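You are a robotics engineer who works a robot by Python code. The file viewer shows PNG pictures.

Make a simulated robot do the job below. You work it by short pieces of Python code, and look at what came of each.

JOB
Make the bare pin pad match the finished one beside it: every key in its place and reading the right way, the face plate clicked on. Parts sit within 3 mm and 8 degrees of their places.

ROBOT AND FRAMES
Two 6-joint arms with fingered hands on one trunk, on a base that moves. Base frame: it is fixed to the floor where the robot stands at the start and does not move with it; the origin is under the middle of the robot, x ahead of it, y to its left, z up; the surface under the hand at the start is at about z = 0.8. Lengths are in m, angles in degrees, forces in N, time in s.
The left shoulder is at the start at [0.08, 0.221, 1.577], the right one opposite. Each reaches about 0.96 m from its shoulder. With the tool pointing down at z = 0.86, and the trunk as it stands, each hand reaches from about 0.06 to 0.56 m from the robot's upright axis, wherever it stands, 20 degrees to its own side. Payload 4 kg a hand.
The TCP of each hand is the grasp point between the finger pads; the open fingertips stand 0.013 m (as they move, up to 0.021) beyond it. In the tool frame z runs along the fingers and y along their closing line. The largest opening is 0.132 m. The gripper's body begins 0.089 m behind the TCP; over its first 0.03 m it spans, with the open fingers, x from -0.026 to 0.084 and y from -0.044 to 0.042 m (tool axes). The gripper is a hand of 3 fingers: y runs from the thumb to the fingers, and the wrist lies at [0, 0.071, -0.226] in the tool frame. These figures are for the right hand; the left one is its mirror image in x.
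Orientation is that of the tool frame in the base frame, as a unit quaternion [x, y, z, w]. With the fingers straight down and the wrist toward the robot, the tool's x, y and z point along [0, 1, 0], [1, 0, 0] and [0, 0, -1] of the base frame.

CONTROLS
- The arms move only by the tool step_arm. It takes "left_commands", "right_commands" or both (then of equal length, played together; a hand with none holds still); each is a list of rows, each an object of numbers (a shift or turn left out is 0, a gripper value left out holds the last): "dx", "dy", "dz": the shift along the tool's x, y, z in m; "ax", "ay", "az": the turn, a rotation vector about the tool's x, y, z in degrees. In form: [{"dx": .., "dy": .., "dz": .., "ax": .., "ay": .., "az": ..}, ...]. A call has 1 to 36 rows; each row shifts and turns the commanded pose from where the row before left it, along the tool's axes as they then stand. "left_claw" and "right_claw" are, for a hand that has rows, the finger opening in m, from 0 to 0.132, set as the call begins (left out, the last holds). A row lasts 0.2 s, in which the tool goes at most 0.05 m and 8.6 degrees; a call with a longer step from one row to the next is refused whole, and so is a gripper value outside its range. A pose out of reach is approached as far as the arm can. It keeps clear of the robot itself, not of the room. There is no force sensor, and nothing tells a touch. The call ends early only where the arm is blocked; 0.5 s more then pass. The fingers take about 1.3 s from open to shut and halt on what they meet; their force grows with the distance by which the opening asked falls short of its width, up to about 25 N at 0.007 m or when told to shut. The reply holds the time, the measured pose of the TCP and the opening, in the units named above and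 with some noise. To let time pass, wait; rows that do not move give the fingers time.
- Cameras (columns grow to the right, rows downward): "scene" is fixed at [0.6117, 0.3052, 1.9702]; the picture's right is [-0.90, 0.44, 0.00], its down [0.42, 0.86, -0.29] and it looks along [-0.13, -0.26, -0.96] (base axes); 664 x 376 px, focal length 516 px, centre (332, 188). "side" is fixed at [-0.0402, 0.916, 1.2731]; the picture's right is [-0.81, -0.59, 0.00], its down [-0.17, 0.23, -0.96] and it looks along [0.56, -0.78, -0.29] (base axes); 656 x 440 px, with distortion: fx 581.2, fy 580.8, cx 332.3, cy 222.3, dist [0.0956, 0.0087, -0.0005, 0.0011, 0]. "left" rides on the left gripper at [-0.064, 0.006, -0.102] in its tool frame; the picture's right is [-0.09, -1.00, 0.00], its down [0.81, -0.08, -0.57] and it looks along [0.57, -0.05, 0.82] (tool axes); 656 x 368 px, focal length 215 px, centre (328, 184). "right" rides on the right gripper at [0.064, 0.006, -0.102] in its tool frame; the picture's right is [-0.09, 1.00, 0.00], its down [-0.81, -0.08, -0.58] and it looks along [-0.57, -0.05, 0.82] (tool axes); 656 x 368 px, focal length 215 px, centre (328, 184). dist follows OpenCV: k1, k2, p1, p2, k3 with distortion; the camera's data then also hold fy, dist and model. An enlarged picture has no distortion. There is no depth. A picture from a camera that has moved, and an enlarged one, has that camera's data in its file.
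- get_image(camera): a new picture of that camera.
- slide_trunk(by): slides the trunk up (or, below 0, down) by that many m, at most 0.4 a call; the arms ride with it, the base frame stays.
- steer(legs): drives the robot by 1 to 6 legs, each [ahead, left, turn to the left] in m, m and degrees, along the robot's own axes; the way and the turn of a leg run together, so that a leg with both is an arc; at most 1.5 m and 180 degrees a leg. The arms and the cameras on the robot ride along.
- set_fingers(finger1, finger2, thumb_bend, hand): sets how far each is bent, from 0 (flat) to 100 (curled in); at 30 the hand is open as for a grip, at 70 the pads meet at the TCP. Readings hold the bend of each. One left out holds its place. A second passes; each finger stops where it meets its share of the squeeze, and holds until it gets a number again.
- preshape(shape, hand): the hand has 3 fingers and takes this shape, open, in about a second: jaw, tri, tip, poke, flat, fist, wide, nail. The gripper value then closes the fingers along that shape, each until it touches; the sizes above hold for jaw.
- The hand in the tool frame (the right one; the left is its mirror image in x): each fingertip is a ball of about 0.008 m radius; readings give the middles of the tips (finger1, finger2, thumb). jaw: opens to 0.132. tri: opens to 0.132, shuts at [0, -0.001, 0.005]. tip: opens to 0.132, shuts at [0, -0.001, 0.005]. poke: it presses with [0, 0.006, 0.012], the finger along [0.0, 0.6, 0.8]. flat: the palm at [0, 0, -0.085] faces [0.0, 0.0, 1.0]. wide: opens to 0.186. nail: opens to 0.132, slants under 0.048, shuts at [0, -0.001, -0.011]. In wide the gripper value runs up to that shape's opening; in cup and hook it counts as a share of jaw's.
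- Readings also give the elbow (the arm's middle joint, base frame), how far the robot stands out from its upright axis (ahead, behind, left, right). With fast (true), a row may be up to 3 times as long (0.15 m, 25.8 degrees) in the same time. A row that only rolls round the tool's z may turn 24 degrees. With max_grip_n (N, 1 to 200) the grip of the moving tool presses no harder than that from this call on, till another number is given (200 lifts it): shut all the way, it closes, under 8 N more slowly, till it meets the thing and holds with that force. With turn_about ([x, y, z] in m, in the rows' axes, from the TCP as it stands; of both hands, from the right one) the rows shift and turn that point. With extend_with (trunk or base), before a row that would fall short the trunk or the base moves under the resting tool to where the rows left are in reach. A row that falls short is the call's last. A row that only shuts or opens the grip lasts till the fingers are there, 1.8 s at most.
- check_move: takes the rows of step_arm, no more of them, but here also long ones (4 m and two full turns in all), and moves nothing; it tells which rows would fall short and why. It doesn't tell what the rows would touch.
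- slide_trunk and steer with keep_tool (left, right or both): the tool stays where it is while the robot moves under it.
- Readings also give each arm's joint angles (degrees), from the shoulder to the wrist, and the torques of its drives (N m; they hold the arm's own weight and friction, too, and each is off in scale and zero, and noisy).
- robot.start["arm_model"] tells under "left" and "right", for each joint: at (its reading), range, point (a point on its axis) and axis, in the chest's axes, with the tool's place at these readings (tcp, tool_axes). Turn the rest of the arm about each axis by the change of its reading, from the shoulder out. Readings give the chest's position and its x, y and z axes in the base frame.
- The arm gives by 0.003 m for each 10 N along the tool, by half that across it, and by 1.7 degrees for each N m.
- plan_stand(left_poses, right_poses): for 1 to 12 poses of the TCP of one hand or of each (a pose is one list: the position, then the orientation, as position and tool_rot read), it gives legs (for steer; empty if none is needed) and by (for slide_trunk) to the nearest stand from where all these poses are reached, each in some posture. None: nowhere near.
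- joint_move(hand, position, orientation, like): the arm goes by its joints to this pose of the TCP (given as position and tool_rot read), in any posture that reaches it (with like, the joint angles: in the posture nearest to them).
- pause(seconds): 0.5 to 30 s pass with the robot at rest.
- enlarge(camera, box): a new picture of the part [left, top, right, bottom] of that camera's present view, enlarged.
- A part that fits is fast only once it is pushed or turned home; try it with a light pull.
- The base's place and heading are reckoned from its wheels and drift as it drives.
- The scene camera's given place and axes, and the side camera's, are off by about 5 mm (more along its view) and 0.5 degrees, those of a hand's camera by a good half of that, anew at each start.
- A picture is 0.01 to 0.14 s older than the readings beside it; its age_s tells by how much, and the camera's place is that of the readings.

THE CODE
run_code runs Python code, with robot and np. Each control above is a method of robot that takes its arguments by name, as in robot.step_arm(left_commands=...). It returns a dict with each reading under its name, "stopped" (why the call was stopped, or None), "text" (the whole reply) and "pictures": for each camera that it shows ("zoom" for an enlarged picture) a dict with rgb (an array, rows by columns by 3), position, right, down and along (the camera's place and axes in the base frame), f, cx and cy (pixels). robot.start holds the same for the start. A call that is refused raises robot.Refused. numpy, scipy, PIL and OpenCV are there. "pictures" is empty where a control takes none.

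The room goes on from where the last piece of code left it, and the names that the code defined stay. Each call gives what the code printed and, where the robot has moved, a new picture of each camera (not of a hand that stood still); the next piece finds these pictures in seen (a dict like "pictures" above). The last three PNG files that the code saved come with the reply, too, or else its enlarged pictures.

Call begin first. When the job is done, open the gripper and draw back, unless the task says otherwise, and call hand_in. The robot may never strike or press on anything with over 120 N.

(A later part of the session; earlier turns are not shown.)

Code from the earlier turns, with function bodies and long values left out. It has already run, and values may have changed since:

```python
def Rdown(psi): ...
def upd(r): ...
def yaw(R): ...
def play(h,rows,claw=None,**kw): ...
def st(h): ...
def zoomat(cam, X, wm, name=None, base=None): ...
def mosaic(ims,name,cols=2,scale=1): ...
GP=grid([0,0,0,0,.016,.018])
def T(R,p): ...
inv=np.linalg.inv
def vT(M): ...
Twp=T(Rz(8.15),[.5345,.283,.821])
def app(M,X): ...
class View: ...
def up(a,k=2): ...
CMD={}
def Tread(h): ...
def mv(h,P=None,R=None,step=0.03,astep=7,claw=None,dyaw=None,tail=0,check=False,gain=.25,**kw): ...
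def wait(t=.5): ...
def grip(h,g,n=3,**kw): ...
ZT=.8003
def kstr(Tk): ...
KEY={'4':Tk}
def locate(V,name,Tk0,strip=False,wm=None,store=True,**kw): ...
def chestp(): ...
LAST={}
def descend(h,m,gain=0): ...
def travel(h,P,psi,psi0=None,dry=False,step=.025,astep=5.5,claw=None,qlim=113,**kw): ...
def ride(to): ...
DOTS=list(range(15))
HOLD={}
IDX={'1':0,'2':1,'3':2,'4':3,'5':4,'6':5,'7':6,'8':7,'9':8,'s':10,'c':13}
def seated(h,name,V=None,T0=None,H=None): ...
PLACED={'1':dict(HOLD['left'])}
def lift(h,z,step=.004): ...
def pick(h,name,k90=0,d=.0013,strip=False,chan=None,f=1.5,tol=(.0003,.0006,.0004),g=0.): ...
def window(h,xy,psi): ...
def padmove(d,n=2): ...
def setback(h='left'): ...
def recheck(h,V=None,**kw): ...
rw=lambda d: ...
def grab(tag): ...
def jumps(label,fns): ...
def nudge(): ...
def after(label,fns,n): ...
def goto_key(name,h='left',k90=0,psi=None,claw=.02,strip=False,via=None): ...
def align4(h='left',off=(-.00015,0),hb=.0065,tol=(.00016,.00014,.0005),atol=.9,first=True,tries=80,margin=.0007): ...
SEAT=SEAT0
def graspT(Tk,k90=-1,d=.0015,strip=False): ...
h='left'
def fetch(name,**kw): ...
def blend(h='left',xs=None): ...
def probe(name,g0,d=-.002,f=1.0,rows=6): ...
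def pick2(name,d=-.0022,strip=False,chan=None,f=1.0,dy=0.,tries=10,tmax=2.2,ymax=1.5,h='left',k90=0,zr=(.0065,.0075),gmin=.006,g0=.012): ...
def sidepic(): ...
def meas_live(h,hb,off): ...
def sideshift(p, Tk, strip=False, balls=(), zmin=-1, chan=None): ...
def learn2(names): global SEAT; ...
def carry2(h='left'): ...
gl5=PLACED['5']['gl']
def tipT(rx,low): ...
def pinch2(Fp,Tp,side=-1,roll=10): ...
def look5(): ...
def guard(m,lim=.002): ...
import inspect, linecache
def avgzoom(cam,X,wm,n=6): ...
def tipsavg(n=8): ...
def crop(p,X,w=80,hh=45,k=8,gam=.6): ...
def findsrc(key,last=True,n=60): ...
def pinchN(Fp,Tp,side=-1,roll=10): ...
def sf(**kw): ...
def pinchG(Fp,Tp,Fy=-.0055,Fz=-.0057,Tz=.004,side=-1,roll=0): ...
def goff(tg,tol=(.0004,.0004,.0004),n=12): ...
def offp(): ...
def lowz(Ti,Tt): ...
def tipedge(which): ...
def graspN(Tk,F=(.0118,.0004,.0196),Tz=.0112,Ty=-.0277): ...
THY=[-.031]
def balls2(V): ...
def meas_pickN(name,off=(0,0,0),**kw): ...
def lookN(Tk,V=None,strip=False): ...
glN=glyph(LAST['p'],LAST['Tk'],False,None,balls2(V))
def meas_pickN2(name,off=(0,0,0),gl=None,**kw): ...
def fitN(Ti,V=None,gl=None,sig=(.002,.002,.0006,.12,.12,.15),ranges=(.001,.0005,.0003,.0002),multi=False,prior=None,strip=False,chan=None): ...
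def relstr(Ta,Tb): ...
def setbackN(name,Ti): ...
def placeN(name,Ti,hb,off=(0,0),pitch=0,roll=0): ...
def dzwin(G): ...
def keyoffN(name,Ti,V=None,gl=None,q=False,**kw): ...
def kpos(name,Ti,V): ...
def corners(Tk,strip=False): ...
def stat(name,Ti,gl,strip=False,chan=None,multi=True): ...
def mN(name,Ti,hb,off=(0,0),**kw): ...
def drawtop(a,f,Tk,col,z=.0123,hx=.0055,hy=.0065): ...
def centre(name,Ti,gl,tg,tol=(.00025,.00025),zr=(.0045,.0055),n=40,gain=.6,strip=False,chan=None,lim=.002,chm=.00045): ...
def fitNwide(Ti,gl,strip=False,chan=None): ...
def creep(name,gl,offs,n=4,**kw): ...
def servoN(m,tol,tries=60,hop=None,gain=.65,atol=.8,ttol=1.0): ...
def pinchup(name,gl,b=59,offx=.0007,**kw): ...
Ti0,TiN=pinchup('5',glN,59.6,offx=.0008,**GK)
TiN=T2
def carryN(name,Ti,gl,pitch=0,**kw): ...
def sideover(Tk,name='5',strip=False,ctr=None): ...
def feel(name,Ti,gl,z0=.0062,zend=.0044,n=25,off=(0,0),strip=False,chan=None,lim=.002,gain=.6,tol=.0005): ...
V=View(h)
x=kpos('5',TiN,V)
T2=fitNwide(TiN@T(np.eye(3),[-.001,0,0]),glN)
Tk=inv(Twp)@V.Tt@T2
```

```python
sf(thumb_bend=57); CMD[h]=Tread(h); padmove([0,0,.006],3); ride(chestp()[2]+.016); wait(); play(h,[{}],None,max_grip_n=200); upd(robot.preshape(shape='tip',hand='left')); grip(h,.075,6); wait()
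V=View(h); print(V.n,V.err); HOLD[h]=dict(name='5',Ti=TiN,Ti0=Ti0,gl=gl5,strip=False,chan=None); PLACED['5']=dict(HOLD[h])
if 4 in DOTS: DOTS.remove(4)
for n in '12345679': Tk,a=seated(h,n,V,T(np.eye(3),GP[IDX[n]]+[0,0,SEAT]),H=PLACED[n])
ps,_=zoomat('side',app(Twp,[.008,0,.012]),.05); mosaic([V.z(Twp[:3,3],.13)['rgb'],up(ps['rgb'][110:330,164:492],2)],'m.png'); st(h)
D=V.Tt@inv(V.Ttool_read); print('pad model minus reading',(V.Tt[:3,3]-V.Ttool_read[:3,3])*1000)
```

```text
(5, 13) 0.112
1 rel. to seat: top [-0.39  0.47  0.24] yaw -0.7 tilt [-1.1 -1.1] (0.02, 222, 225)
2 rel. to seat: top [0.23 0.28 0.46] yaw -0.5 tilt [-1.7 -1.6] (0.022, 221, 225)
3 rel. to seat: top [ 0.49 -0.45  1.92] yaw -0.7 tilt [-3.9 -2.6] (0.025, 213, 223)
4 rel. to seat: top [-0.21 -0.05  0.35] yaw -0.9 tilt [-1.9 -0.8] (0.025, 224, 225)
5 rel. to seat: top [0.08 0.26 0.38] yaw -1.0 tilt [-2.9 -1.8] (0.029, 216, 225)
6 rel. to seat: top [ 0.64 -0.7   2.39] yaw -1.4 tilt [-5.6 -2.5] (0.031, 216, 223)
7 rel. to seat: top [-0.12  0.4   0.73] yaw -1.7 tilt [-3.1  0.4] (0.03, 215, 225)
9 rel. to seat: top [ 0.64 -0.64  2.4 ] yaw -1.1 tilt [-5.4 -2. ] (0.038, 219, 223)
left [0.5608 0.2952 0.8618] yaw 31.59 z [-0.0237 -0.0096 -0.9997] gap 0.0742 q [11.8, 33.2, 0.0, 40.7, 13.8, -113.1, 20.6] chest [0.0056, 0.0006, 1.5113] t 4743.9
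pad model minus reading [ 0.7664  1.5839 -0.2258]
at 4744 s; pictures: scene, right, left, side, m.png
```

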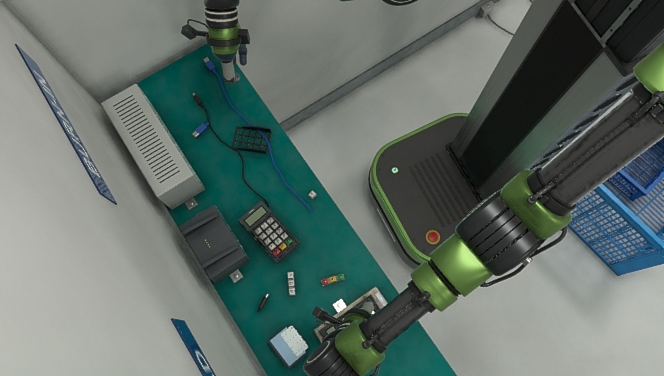

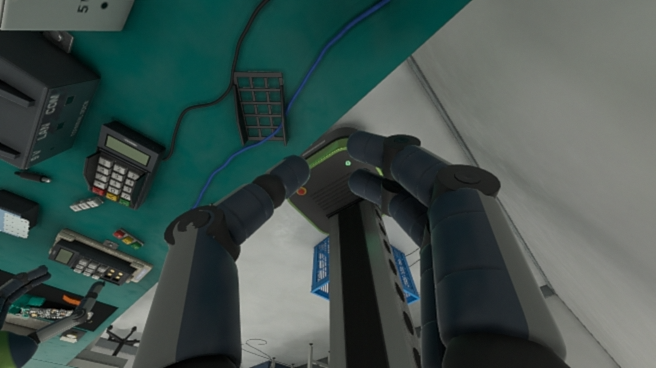

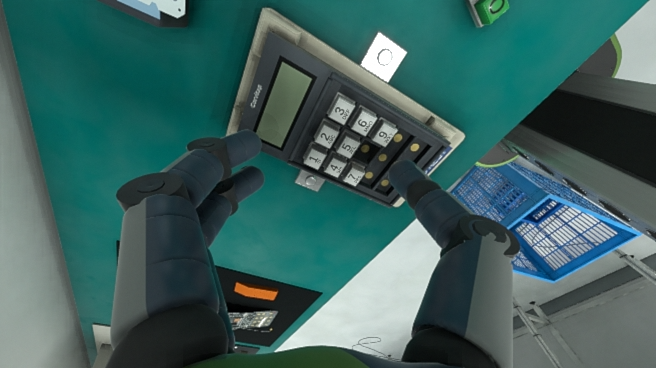

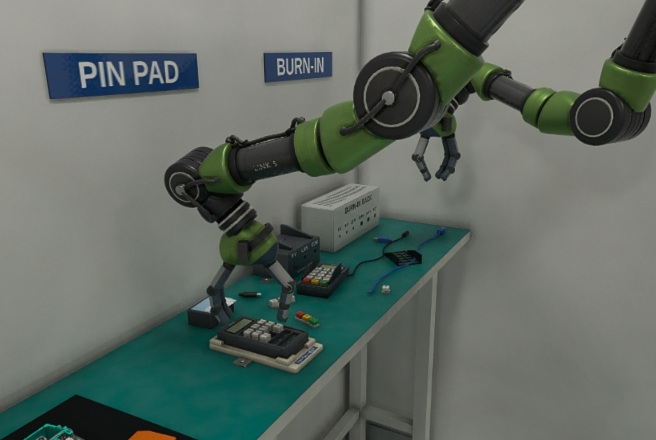

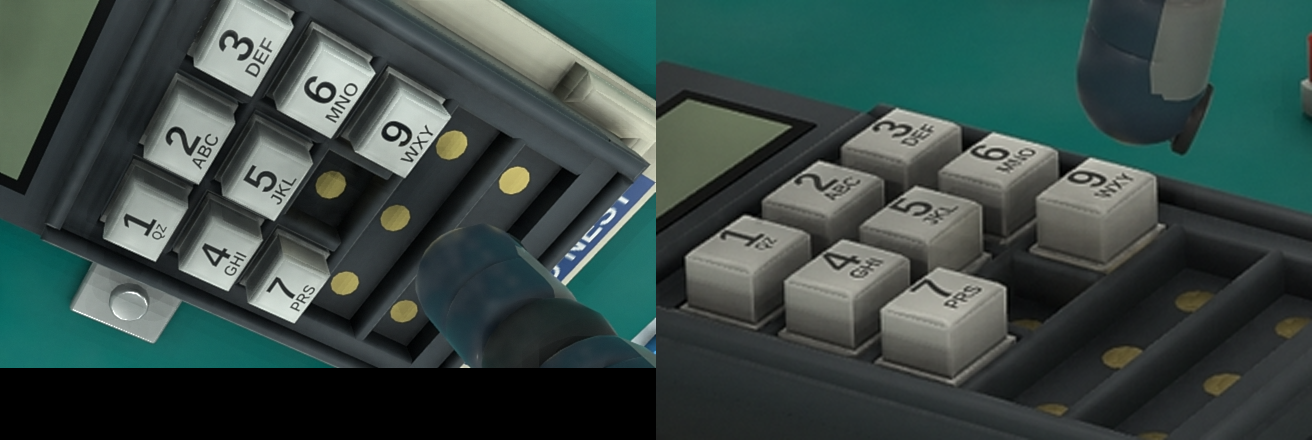

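```python
a=learn2('5'); print(kstr(KEY['8']),kstr(KEY['c']),kstr(KEY['s']))
GK=dict(F=(.0121,-.0021,.0200),Tz=.0116,Ty=-.028)
G=graspN(KEY['8'],**GK); print(G[:3,3],yaw(G[:3,:3]),window(h,G[:2,3],yaw(G[:3,:3])))
for xy,ps_ in [((.535,.2),-60),((.535,.2),-30),((.535,.2),0),((.53,.1),-45),((.53,.1),-20),((.545,.29),30)]: print(xy,ps_,window(h,xy,ps_))
```

```text
(5, 14) 0.115
[502.2  -24.56 800.3 ] yaw -67.5 tilt [ 0. -0.] [547.43 174.02 800.3 ] yaw -99.9 tilt [0. 0.] [635.69 141.89 800.3 ] yaw 160.4 tilt [ 0. -0.]
[ 0.517  -0.0315  0.815 ] -44.22277208791839 (0.64, 0.65)
(0.535, 0.2) -60 (0.62, 0.74)
(0.535, 0.2) -30 (0.67, 0.72)
(0.535, 0.2) 0 (0.68, 0.71)
(0.53, 0.1) -45 (0.66, 0.71)
(0.53, 0.1) -20 (0.67, 0.7)
(0.545, 0.29) 30 (0.66, 0.7)
at 4748 s; pictures: scene, left, side, 15040_zoom.png, 15041_zoom.png, 15042_zoom.png
```

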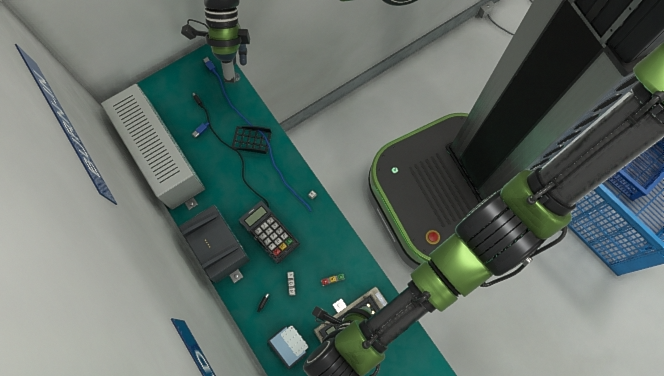

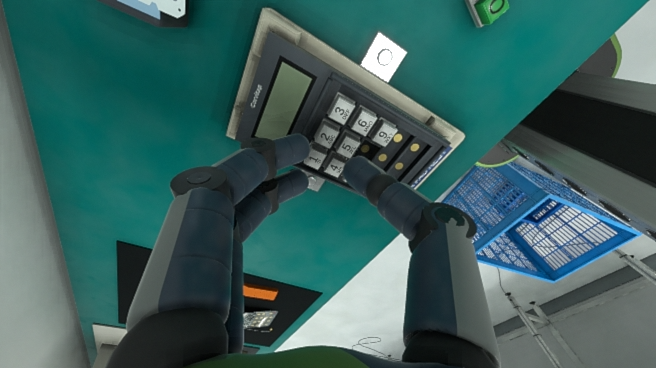

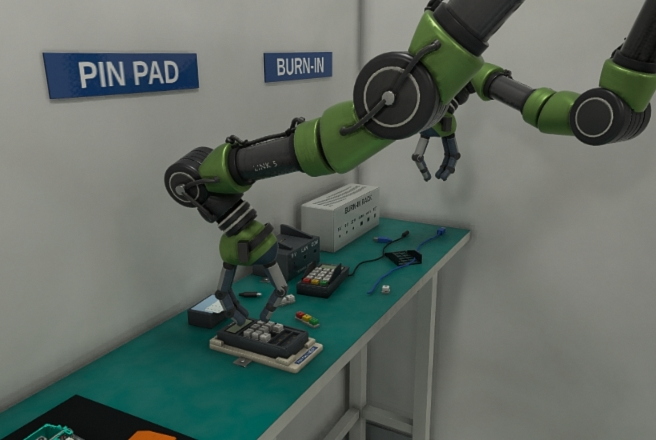

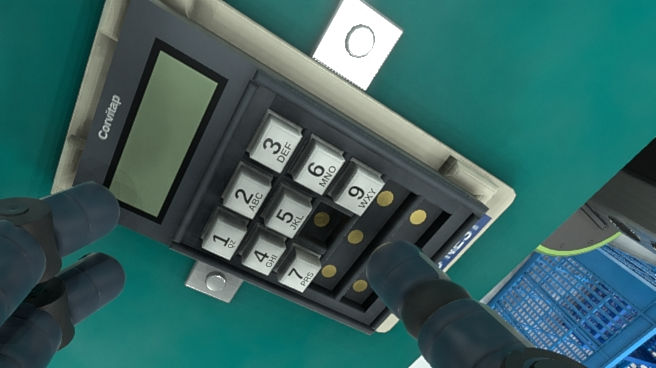

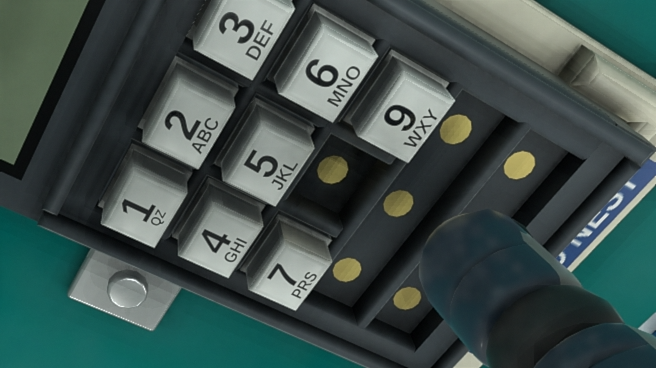

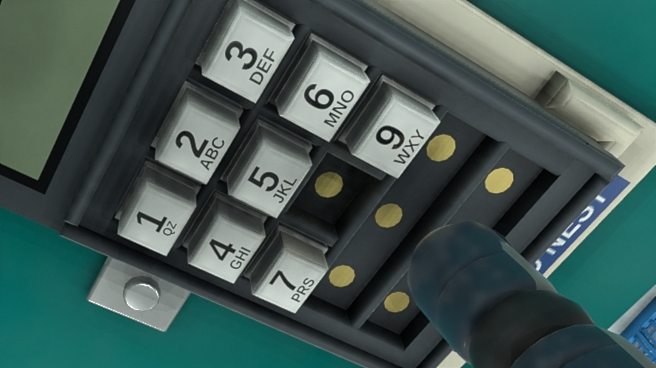

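```python
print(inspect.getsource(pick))
CMD[h]=Tread(h); mv(h,[.55,.29,.865],Rdown(31),step=.006,gain=0); ride(1.566); travel(h,[.535,.2,.878],-60); wait()
a=goto_key('8'); mosaic([a],'m.png'); st(h)
```

```text
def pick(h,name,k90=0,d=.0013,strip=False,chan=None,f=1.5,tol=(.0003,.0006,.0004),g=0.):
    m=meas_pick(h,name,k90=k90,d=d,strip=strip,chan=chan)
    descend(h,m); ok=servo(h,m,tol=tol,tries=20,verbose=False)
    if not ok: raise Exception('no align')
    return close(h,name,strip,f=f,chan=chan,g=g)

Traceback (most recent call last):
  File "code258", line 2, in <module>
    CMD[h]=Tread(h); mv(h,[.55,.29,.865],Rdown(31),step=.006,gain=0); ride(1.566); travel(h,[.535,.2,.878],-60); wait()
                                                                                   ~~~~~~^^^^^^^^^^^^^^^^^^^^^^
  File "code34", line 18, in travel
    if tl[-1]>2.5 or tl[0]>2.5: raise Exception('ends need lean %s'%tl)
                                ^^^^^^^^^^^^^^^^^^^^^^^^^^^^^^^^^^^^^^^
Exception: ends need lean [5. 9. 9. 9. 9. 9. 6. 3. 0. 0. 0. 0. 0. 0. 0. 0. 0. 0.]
at 4750 s; pictures: scene, right, left, side
```

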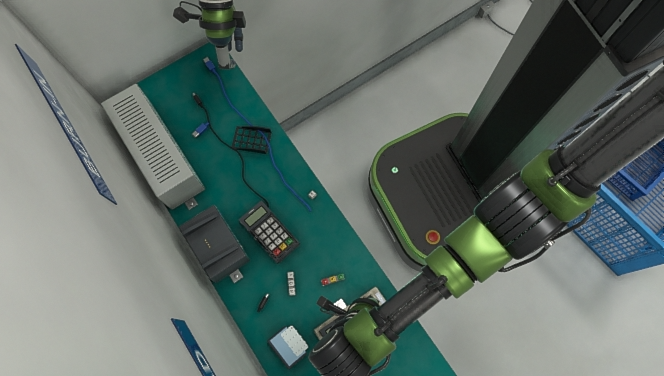

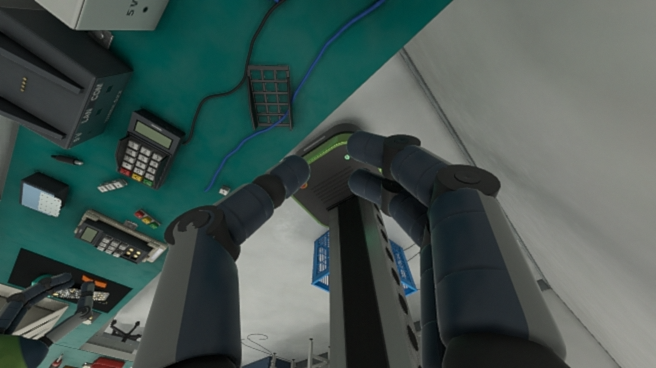

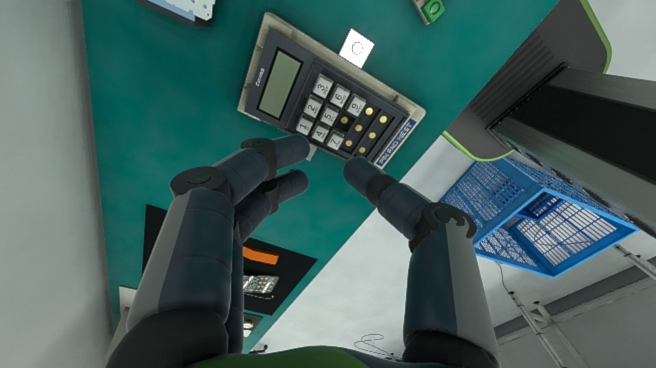

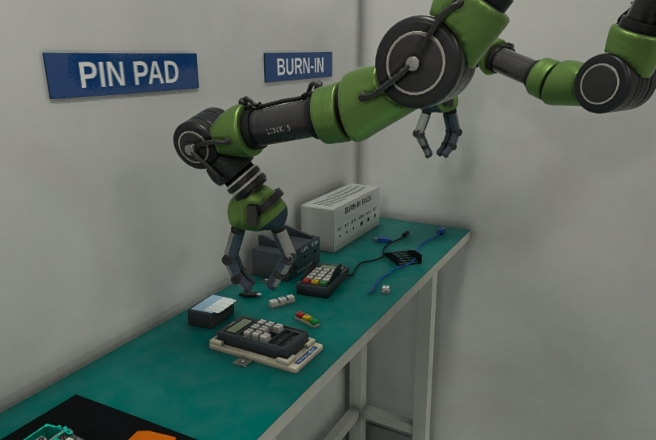

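```python
lift(h,.881,.008); travel(h,[.535,.2,.878],-60); wait()
a=goto_key('8'); mosaic([a],'m.png'); st(h)
```

```text
window (0.64, 0.69) 0.665
8 [502.06 -23.9  800.3 ] yaw -66.9 tilt [ 0. -0.] (0.02, 195, 195)
left [ 0.501  -0.0242  0.8318] yaw -67.40 z [-0.0067  0.0027 -1.    ] gap 0.0198 q [-34.6, 31.8, 0.0, 40.4, -21.2, -106.4, -32.5] chest [0.0044, -0.0016, 1.4993] t 4761.8
at 4762 s; pictures: scene, right, left, side, m.png
```

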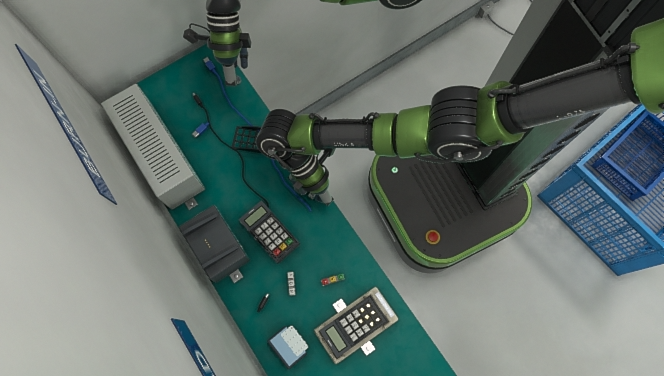

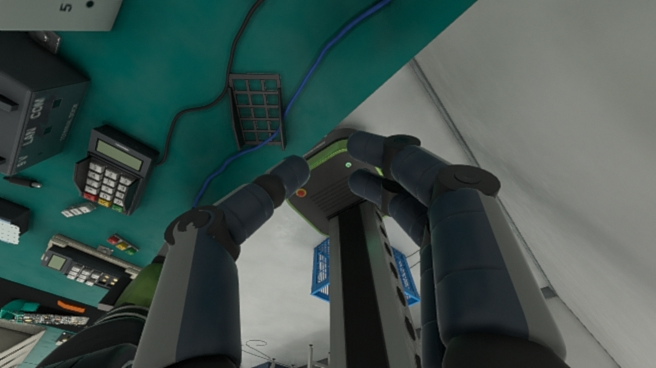

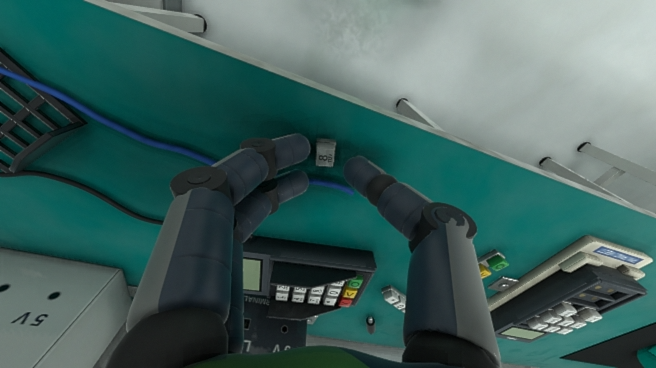

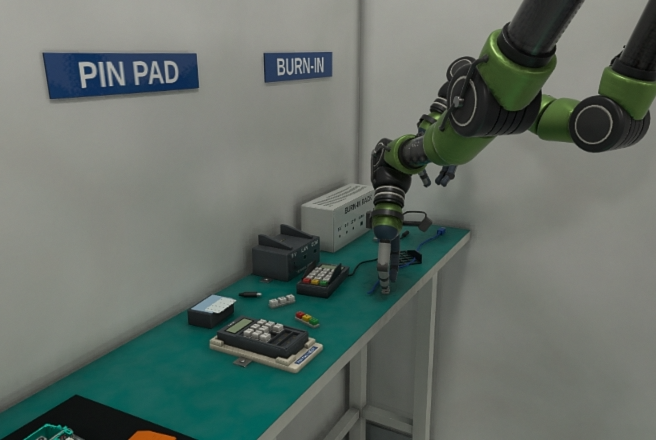

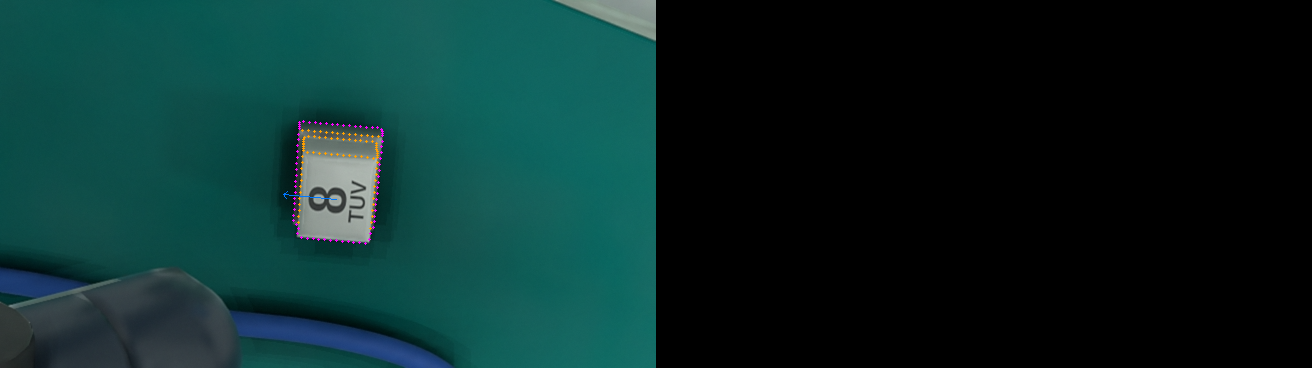

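```python
a=pick(h,'8',d=.002,f=2); mosaic([a],'m.png'); st(h)
print(window(h,(.526,.376),8),window(h,(.53,.2),-40))
```

```text
pre [0.18 0.95 2.54] held [0.26 0.96 2.69] yaw 2.4 tilt [-0.2  3.7] (0.013, 240, 242) gap 0.0048 y [ 11.2  12.1 -12. ] z [5.9 6.1 3.9]
left [ 0.5003 -0.024   0.8186] yaw -67.52 z [-0.0043  0.0012 -1.    ] gap 0.0048 q [-34.6, 33.6, 0.0, 34.7, -20.8, -102.8, -31.0] chest [0.0044, -0.0015, 1.4992] t 4775.7
(0.66, 0.69) (0.66, 0.73)
at 4776 s; pictures: scene, left, side, m.png
```

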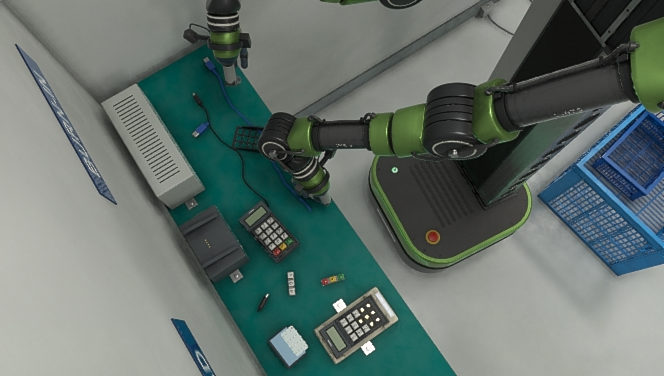

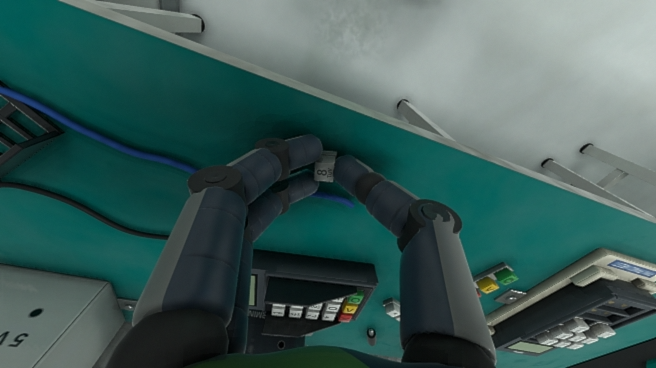

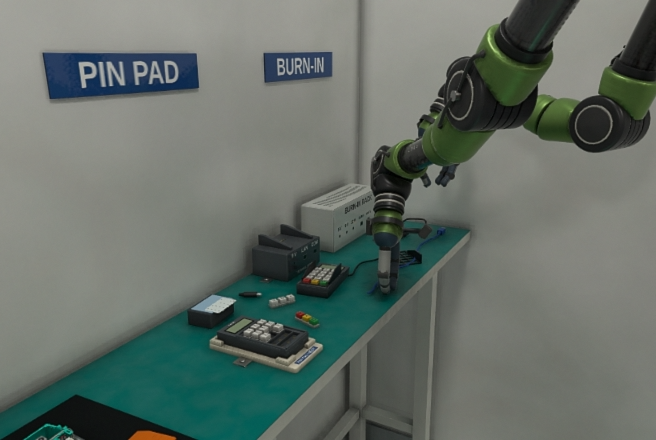

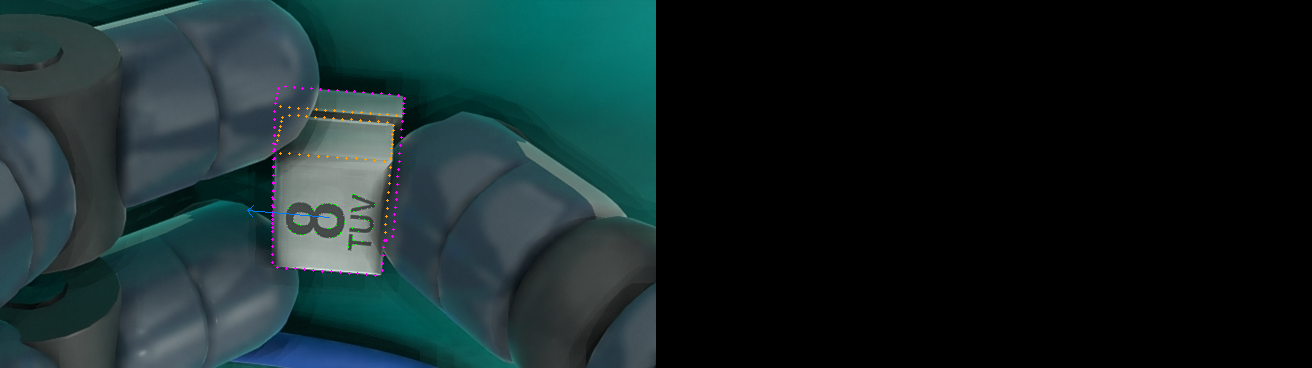

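```python
ride(1.555); travel(h,[.53,.12,.874],-55,step=.015,astep=4); travel(h,[.528,.26,.874],-25,step=.015,astep=4); travel(h,[.526,.376,.876],7,step=.015,astep=4); wait()
Ti,a=recheck(h); HOLD[h]['Ti']=Ti; ride(chestp()[2]+ZT+Ti[2,3]+.004-CMD[h][2,3]); wait(); CMD[h]=Tread(h); setback(h); gl8=HOLD[h]['gl']
ride(chestp()[2]+.025); wait(); CMD[h]=Tread(h); V=View(h,False); Tk,a=locate(V,'8',KEY['8'],ranges=(.003,.002,.001,.0005,.0003)); mosaic([a],'m.png'); st(h)
G=graspN(KEY['8'],**GK); print(G[:3,3],yaw(G[:3,:3]),dzwin(G))
```

```text
in hand: top [0.33 1.03 2.71] yaw 2.5 tilt 3.9 [0.1 3.9] (0.012, 237, 244) gap 0.0049
8 [524.59 375.93 800.3 ] yaw 9.8 tilt [-0.  0.] (0.036, 208, 209)
8 [525.12 375.04 800.3 ] yaw 9.7 tilt [ 0. -0.] (0.027, 202, 203)
left [0.5246 0.3745 0.8405] yaw 6.89 z [-0.0042 -0.0017 -1.    ] gap 0.0185 q [17.5, 32.1, 0.0, 37.2, -7.2, -108.7, -10.5] chest [0.004, 0.001, 1.5233] t 4792.4
[0.5351 0.388  0.815 ] 32.98480261163201 (np.float64(0.645), np.float64(0.67))
at 4792 s; pictures: scene, right, left, side, m.png
```

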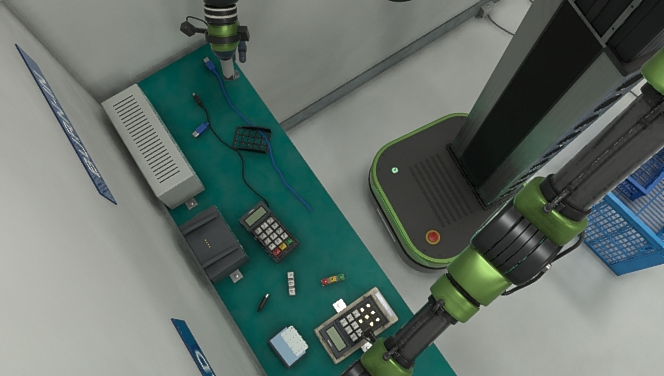

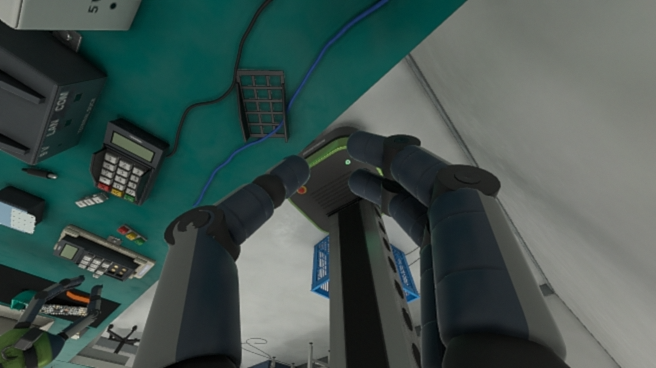

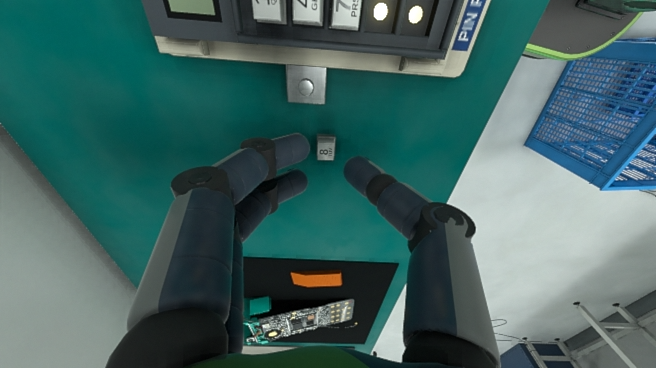

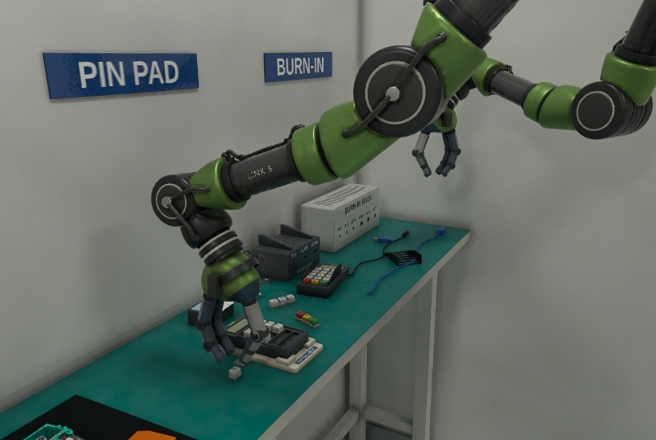

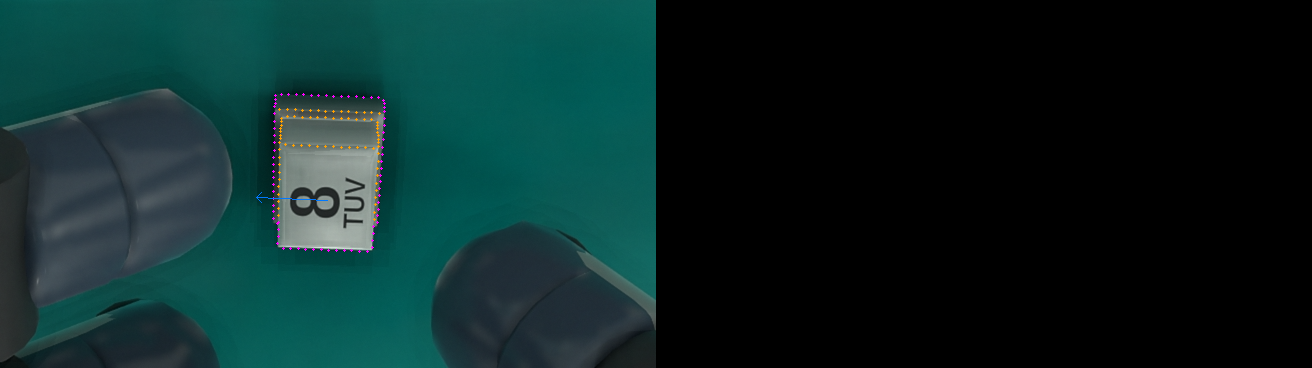

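```python
def pinchN_from_above(name,gl,dz=.660,b=59.6):
    G=graspN(KEY[name],**GK); play(h,[{}],None,max_grip_n=8); sf(thumb_bend=55); sf(finger1=77,finger2=93); sf(finger1=78,thumb_bend=56); THY[0]=-.0322
    P=G[:3,3]+KEY[name][:3,:3]@[.002,0,0]; P[2]=chestp()[2]-dz; CMD[h]=Tread(h); mv(h,P,G[:3,:3],step=.006,astep=4,gain=0,check=True); wait()
    ride(chestp()[2]-(P[2]-G[2,3])+.009); wait(); CMD[h]=Tread(h)
    m=meas_pickN2(name,(.002,0,.008),None,**GK); descend(h,m); ride(chestp()[2]-.004); wait()
    print(servoN(meas_pickN2(name,(.002,0,.0038),gl,**GK),(.0005,.0005,.0006))); CMD[h]=Tread(h); descend(h,meas_pickN2(name,(.002,0,0),gl,**GK))
    return pinchup(name,gl,b,offx=.0008,**GK)
Ti0,TiN=pinchN_from_above('8',gl8); V=LAST['V']; mosaic(lookN(V.Tt@TiN,V),'m.png'); st(h); Tg=V.Tt@TiN; print(kstr(Tg))
```

```text
True
before [12.44 -2.1  19.95] (0.033, 200, 203)
held top [0.54 0.52 0.3 ] bot [-0.04  0.58  0.31] rot [ 0.3  2.7 -0.6] (0.019, 135, 135) finger in key frame [11.6 -2.5 20.2]
left [0.537  0.3876 0.8206] yaw 33.13 z [-0.0279 -0.0054 -0.9996] gap 0.0112 q [21.6, 35.9, 0.0, 33.8, 7.5, -110.3, 11.7] chest [0.0037, -0.0001, 1.4815] t 4829.9
[525.67 375.   805.55] yaw 9.3 tilt [2.8 0.2]
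at 4830 s; pictures: scene, right, left, side, m.png
```

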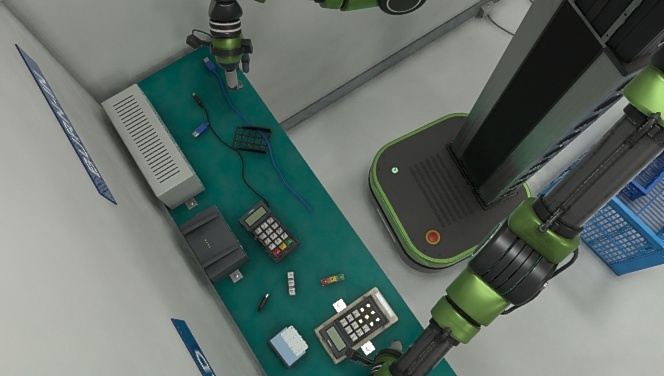

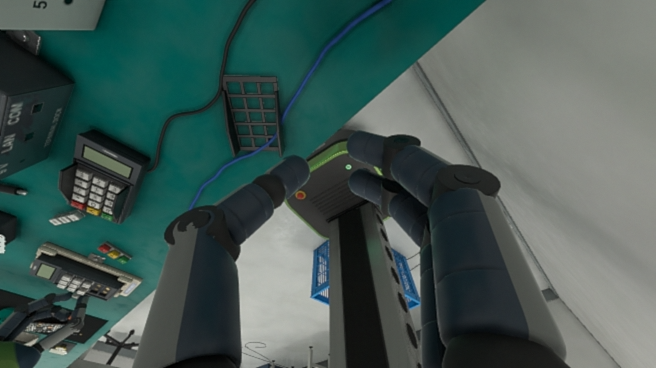

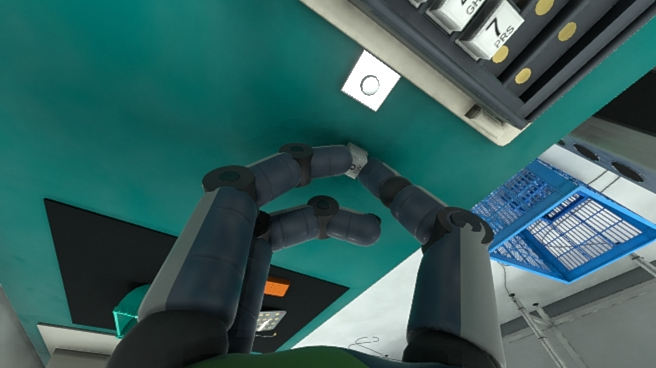

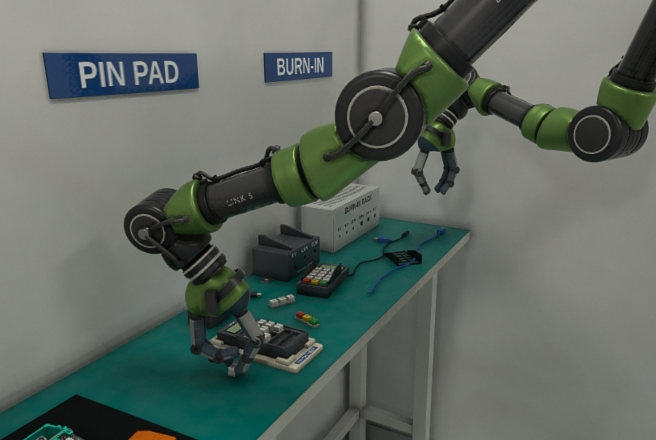

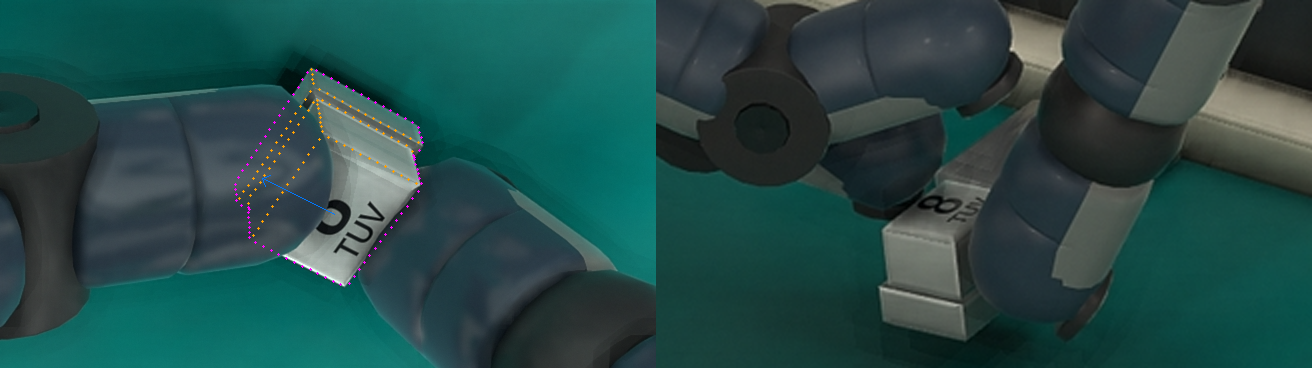

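```python
wait(3); T2=fitN(TiN,gl=gl8); print(relstr(T2,TiN),LAST['e']); TiN=T2
carryN('8',TiN,gl8,pitch=0); Tk=keyoffN('8',TiN,gl=gl8,sig=(.002,.002,.00005,.12,.12,.15)); pS=sideover(LAST['Tk'],'8')
```

```text
top [ 0.08 -0.08  0.18] bot [ 0.07 -0.06  0.18] rot [ 0.1  0.  -0.1] (0.017, 135, 136)
window (np.float64(0.655), np.float64(0.705))
off well [ 0.45  2.21 32.39] yaw -0.2 tilt [-0.3 -0. ] | in hand top [ 0.01 -0.02 -0.  ] bot [ 0.09  0.02 -0.  ] rot [ 0.2 -0.3 -0.2] (0.016, 135, 136) (3, 11) 0.17
off well [ 0.5   2.22 16.73] yaw 0.0 tilt [-0.3 -0.1] | in hand top [-0.02  0.04 -0.07] bot [ 0.06  0.05 -0.07] rot [ 0.  -0.4 -0. ] (0.024, 132, 135) (2, 9) 0.16
True
True
left [0.5443 0.2934 0.8444] yaw 31.95 z [ 0.0152 -0.0015 -0.9999] gap 0.0111 q [12.0, 27.3, 0.0, 49.0, 14.0, -112.8, 20.9] chest [0.0033, 0.0006, 1.5067] t 4843.5
off well [ 0.14 -0.44  8.85] yaw 0.2 tilt [-0.1 -0.2] | in hand top [ 0.01 -0.   -0.  ] bot [ 0.04  0.03 -0.  ] rot [ 0.1 -0.1  0.1] (0.016, 134, 135) (2, 8) 0.15
at 4843 s; pictures: scene, right, left, side, a.png
```

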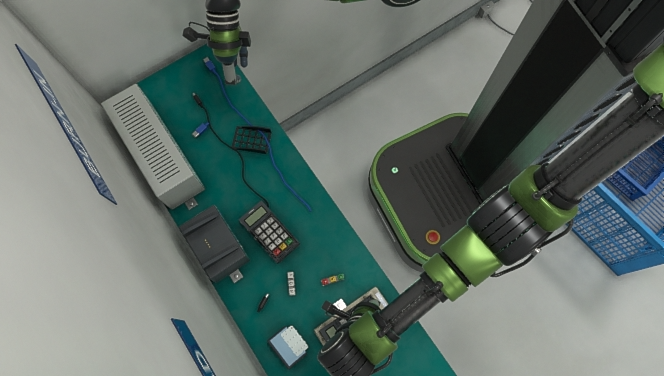

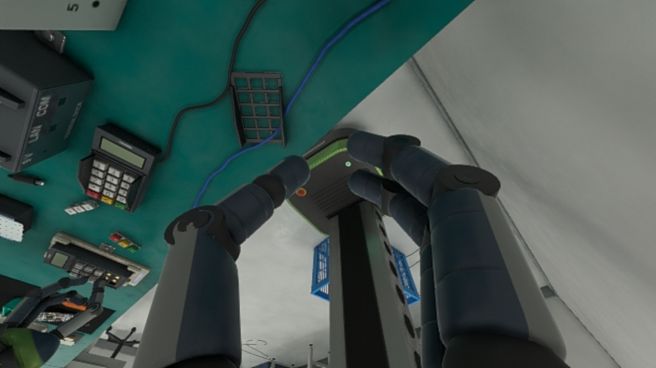

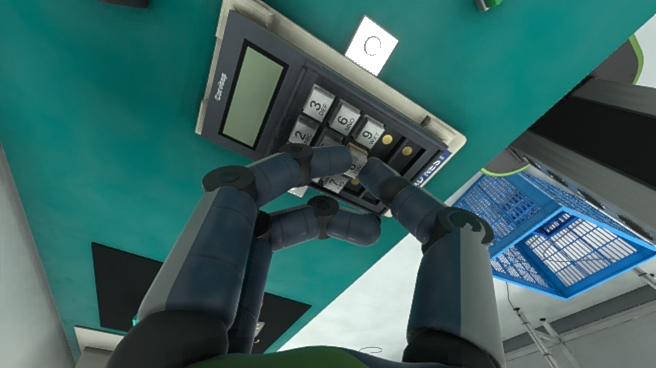

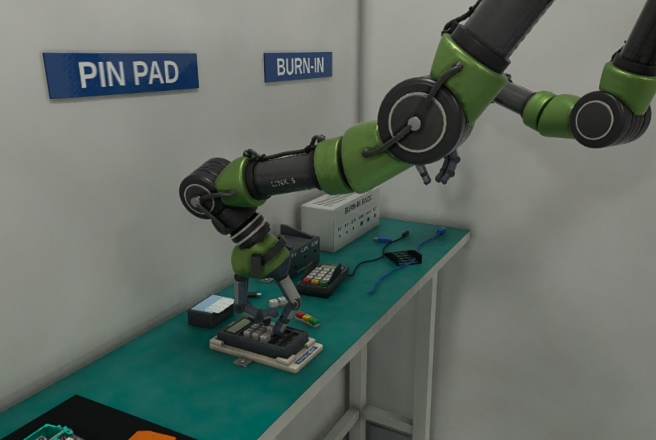

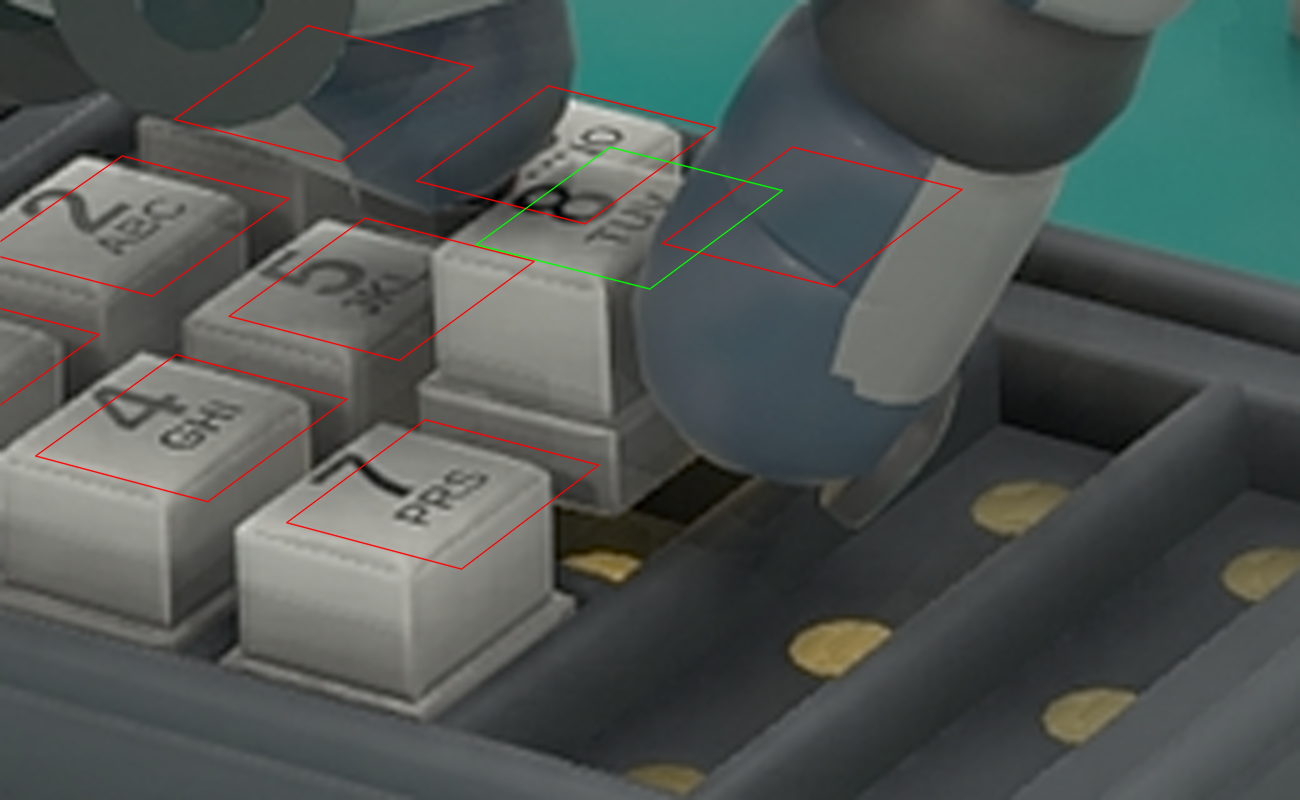

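```python
def feel(name,Ti,gl,z0=.0062,zend=.0042,n=25,off=(0,0),strip=False,chan=None,lim=.002,gain=.6,tol=.00055,acc=.0005):
    zt=z0; T2=Ti; kw=dict(sig=(.002,.002,.0001,.15,.15,.1),prior=Ti,strip=strip,chan=chan)
    for k in range(n):
        V=View(h)
        if sum(V.n)<5 or V.err>.3: raise Exception('pad fit %s %s'%(V.n,V.err))
        x=kpos(name,Ti,V); T2=fitN(T2,V,gl,**kw); e=LAST['e']
        if e[1]<.85*e[2]: T2=fitN(Ti,V,gl,multi=True,**kw); e=LAST['e']
        LAST['Ti']=T2; D=inv(Ti)@T2; Tk=inv(Twp)@V.Tt@T2; Tk[:3,3]-=GP[IDX[name]]; cz=corners(Tk,strip)[:,2]
        ch=np.linalg.norm(corners(D,strip)-corners(np.eye(4),strip),axis=1).max()
        print(k,'zt %.1f'%(zt*1000),'hand',np.round(x*1000,2),'ch %.2f'%(ch*1000),'key',np.round(Tk[:3,3]*1000,2),'rot',np.round(np.degrees(vT(Tk)[3:]),1),'cz',np.round(cz*1000,1),e[1:])
        if ch>lim or e[1]<.6*e[2]: return 'moved'
        if cz.max()<zend+acc and ch<.0007 and np.all(np.abs(Tk[:2,3]-off)<tol): return 'in'
        if k==n-1: return 'not yet'
        if ch<.0005 and x[2]<zt+.0004: zt=max(zt-.0003,zend)
        if ch>.0009 and x[2]<zt+.0002: zt=min(zt+.0002,z0)
        d=(np.array([off[0],off[1],zt])-x)*gain
        if np.abs(d).max()<.00015: d*=1.8
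        CMD[h]=Tread(h); padmove(d,2)
print(feel('8',TiN,gl8,n=26)); pS=sideover(LAST['Tk'],'8')
```

```text
0 zt 6.2 hand [ 0.1  -0.48  8.84] ch 0.08 key [ 0.15 -0.45  8.84] rot [ 0.2 -0.1  0.2] cz [8.8 8.9 8.8 8.9] (134, 135)
1 zt 6.2 hand [ 0.18 -0.18  7.06] ch 0.10 key [ 0.19 -0.12  7.06] rot [0.3 0.1 0.3] cz [7.  7.1 7.  7.1] (134, 135)
2 zt 6.2 hand [-0.54  0.43  6.3 ] ch 0.10 key [-0.48  0.48  6.29] rot [ 0.2 -0.2  0.1] cz [6.3 6.3 6.3 6.3] (132, 135)
3 zt 5.9 hand [-0.09 -0.54  5.4 ] ch 0.15 key [ 0.   -0.48  5.4 ] rot [ 0.1 -0.5 -0.2] cz [5.3 5.4 5.4 5.5] (135, 136)
4 zt 5.6 hand [-0.56  0.47  5.49] ch 0.13 key [-0.48  0.52  5.49] rot [ 0.1 -0.4 -0. ] cz [5.4 5.5 5.5 5.5] (135, 136)
5 zt 5.3 hand [0.51 0.31 5.64] ch 0.14 key [0.6  0.36 5.64] rot [ 0.4 -0.3  0.2] cz [5.6 5.7 5.6 5.7] (135, 136)
6 zt 5.0 hand [0.53 0.32 5.65] ch 0.12 key [0.62 0.35 5.65] rot [ 0.3 -0.3  0.2] cz [5.6 5.7 5.6 5.7] (135, 136)
7 zt 5.0 hand [-0.58  0.34  4.15] ch 0.48 key [-0.19  0.33  4.15] rot [-0.5 -1.4 -0.4] cz [4.1 3.9 4.4 4.2] (135, 136)
in
at 4852 s; pictures: scene, left, side, a.png
```

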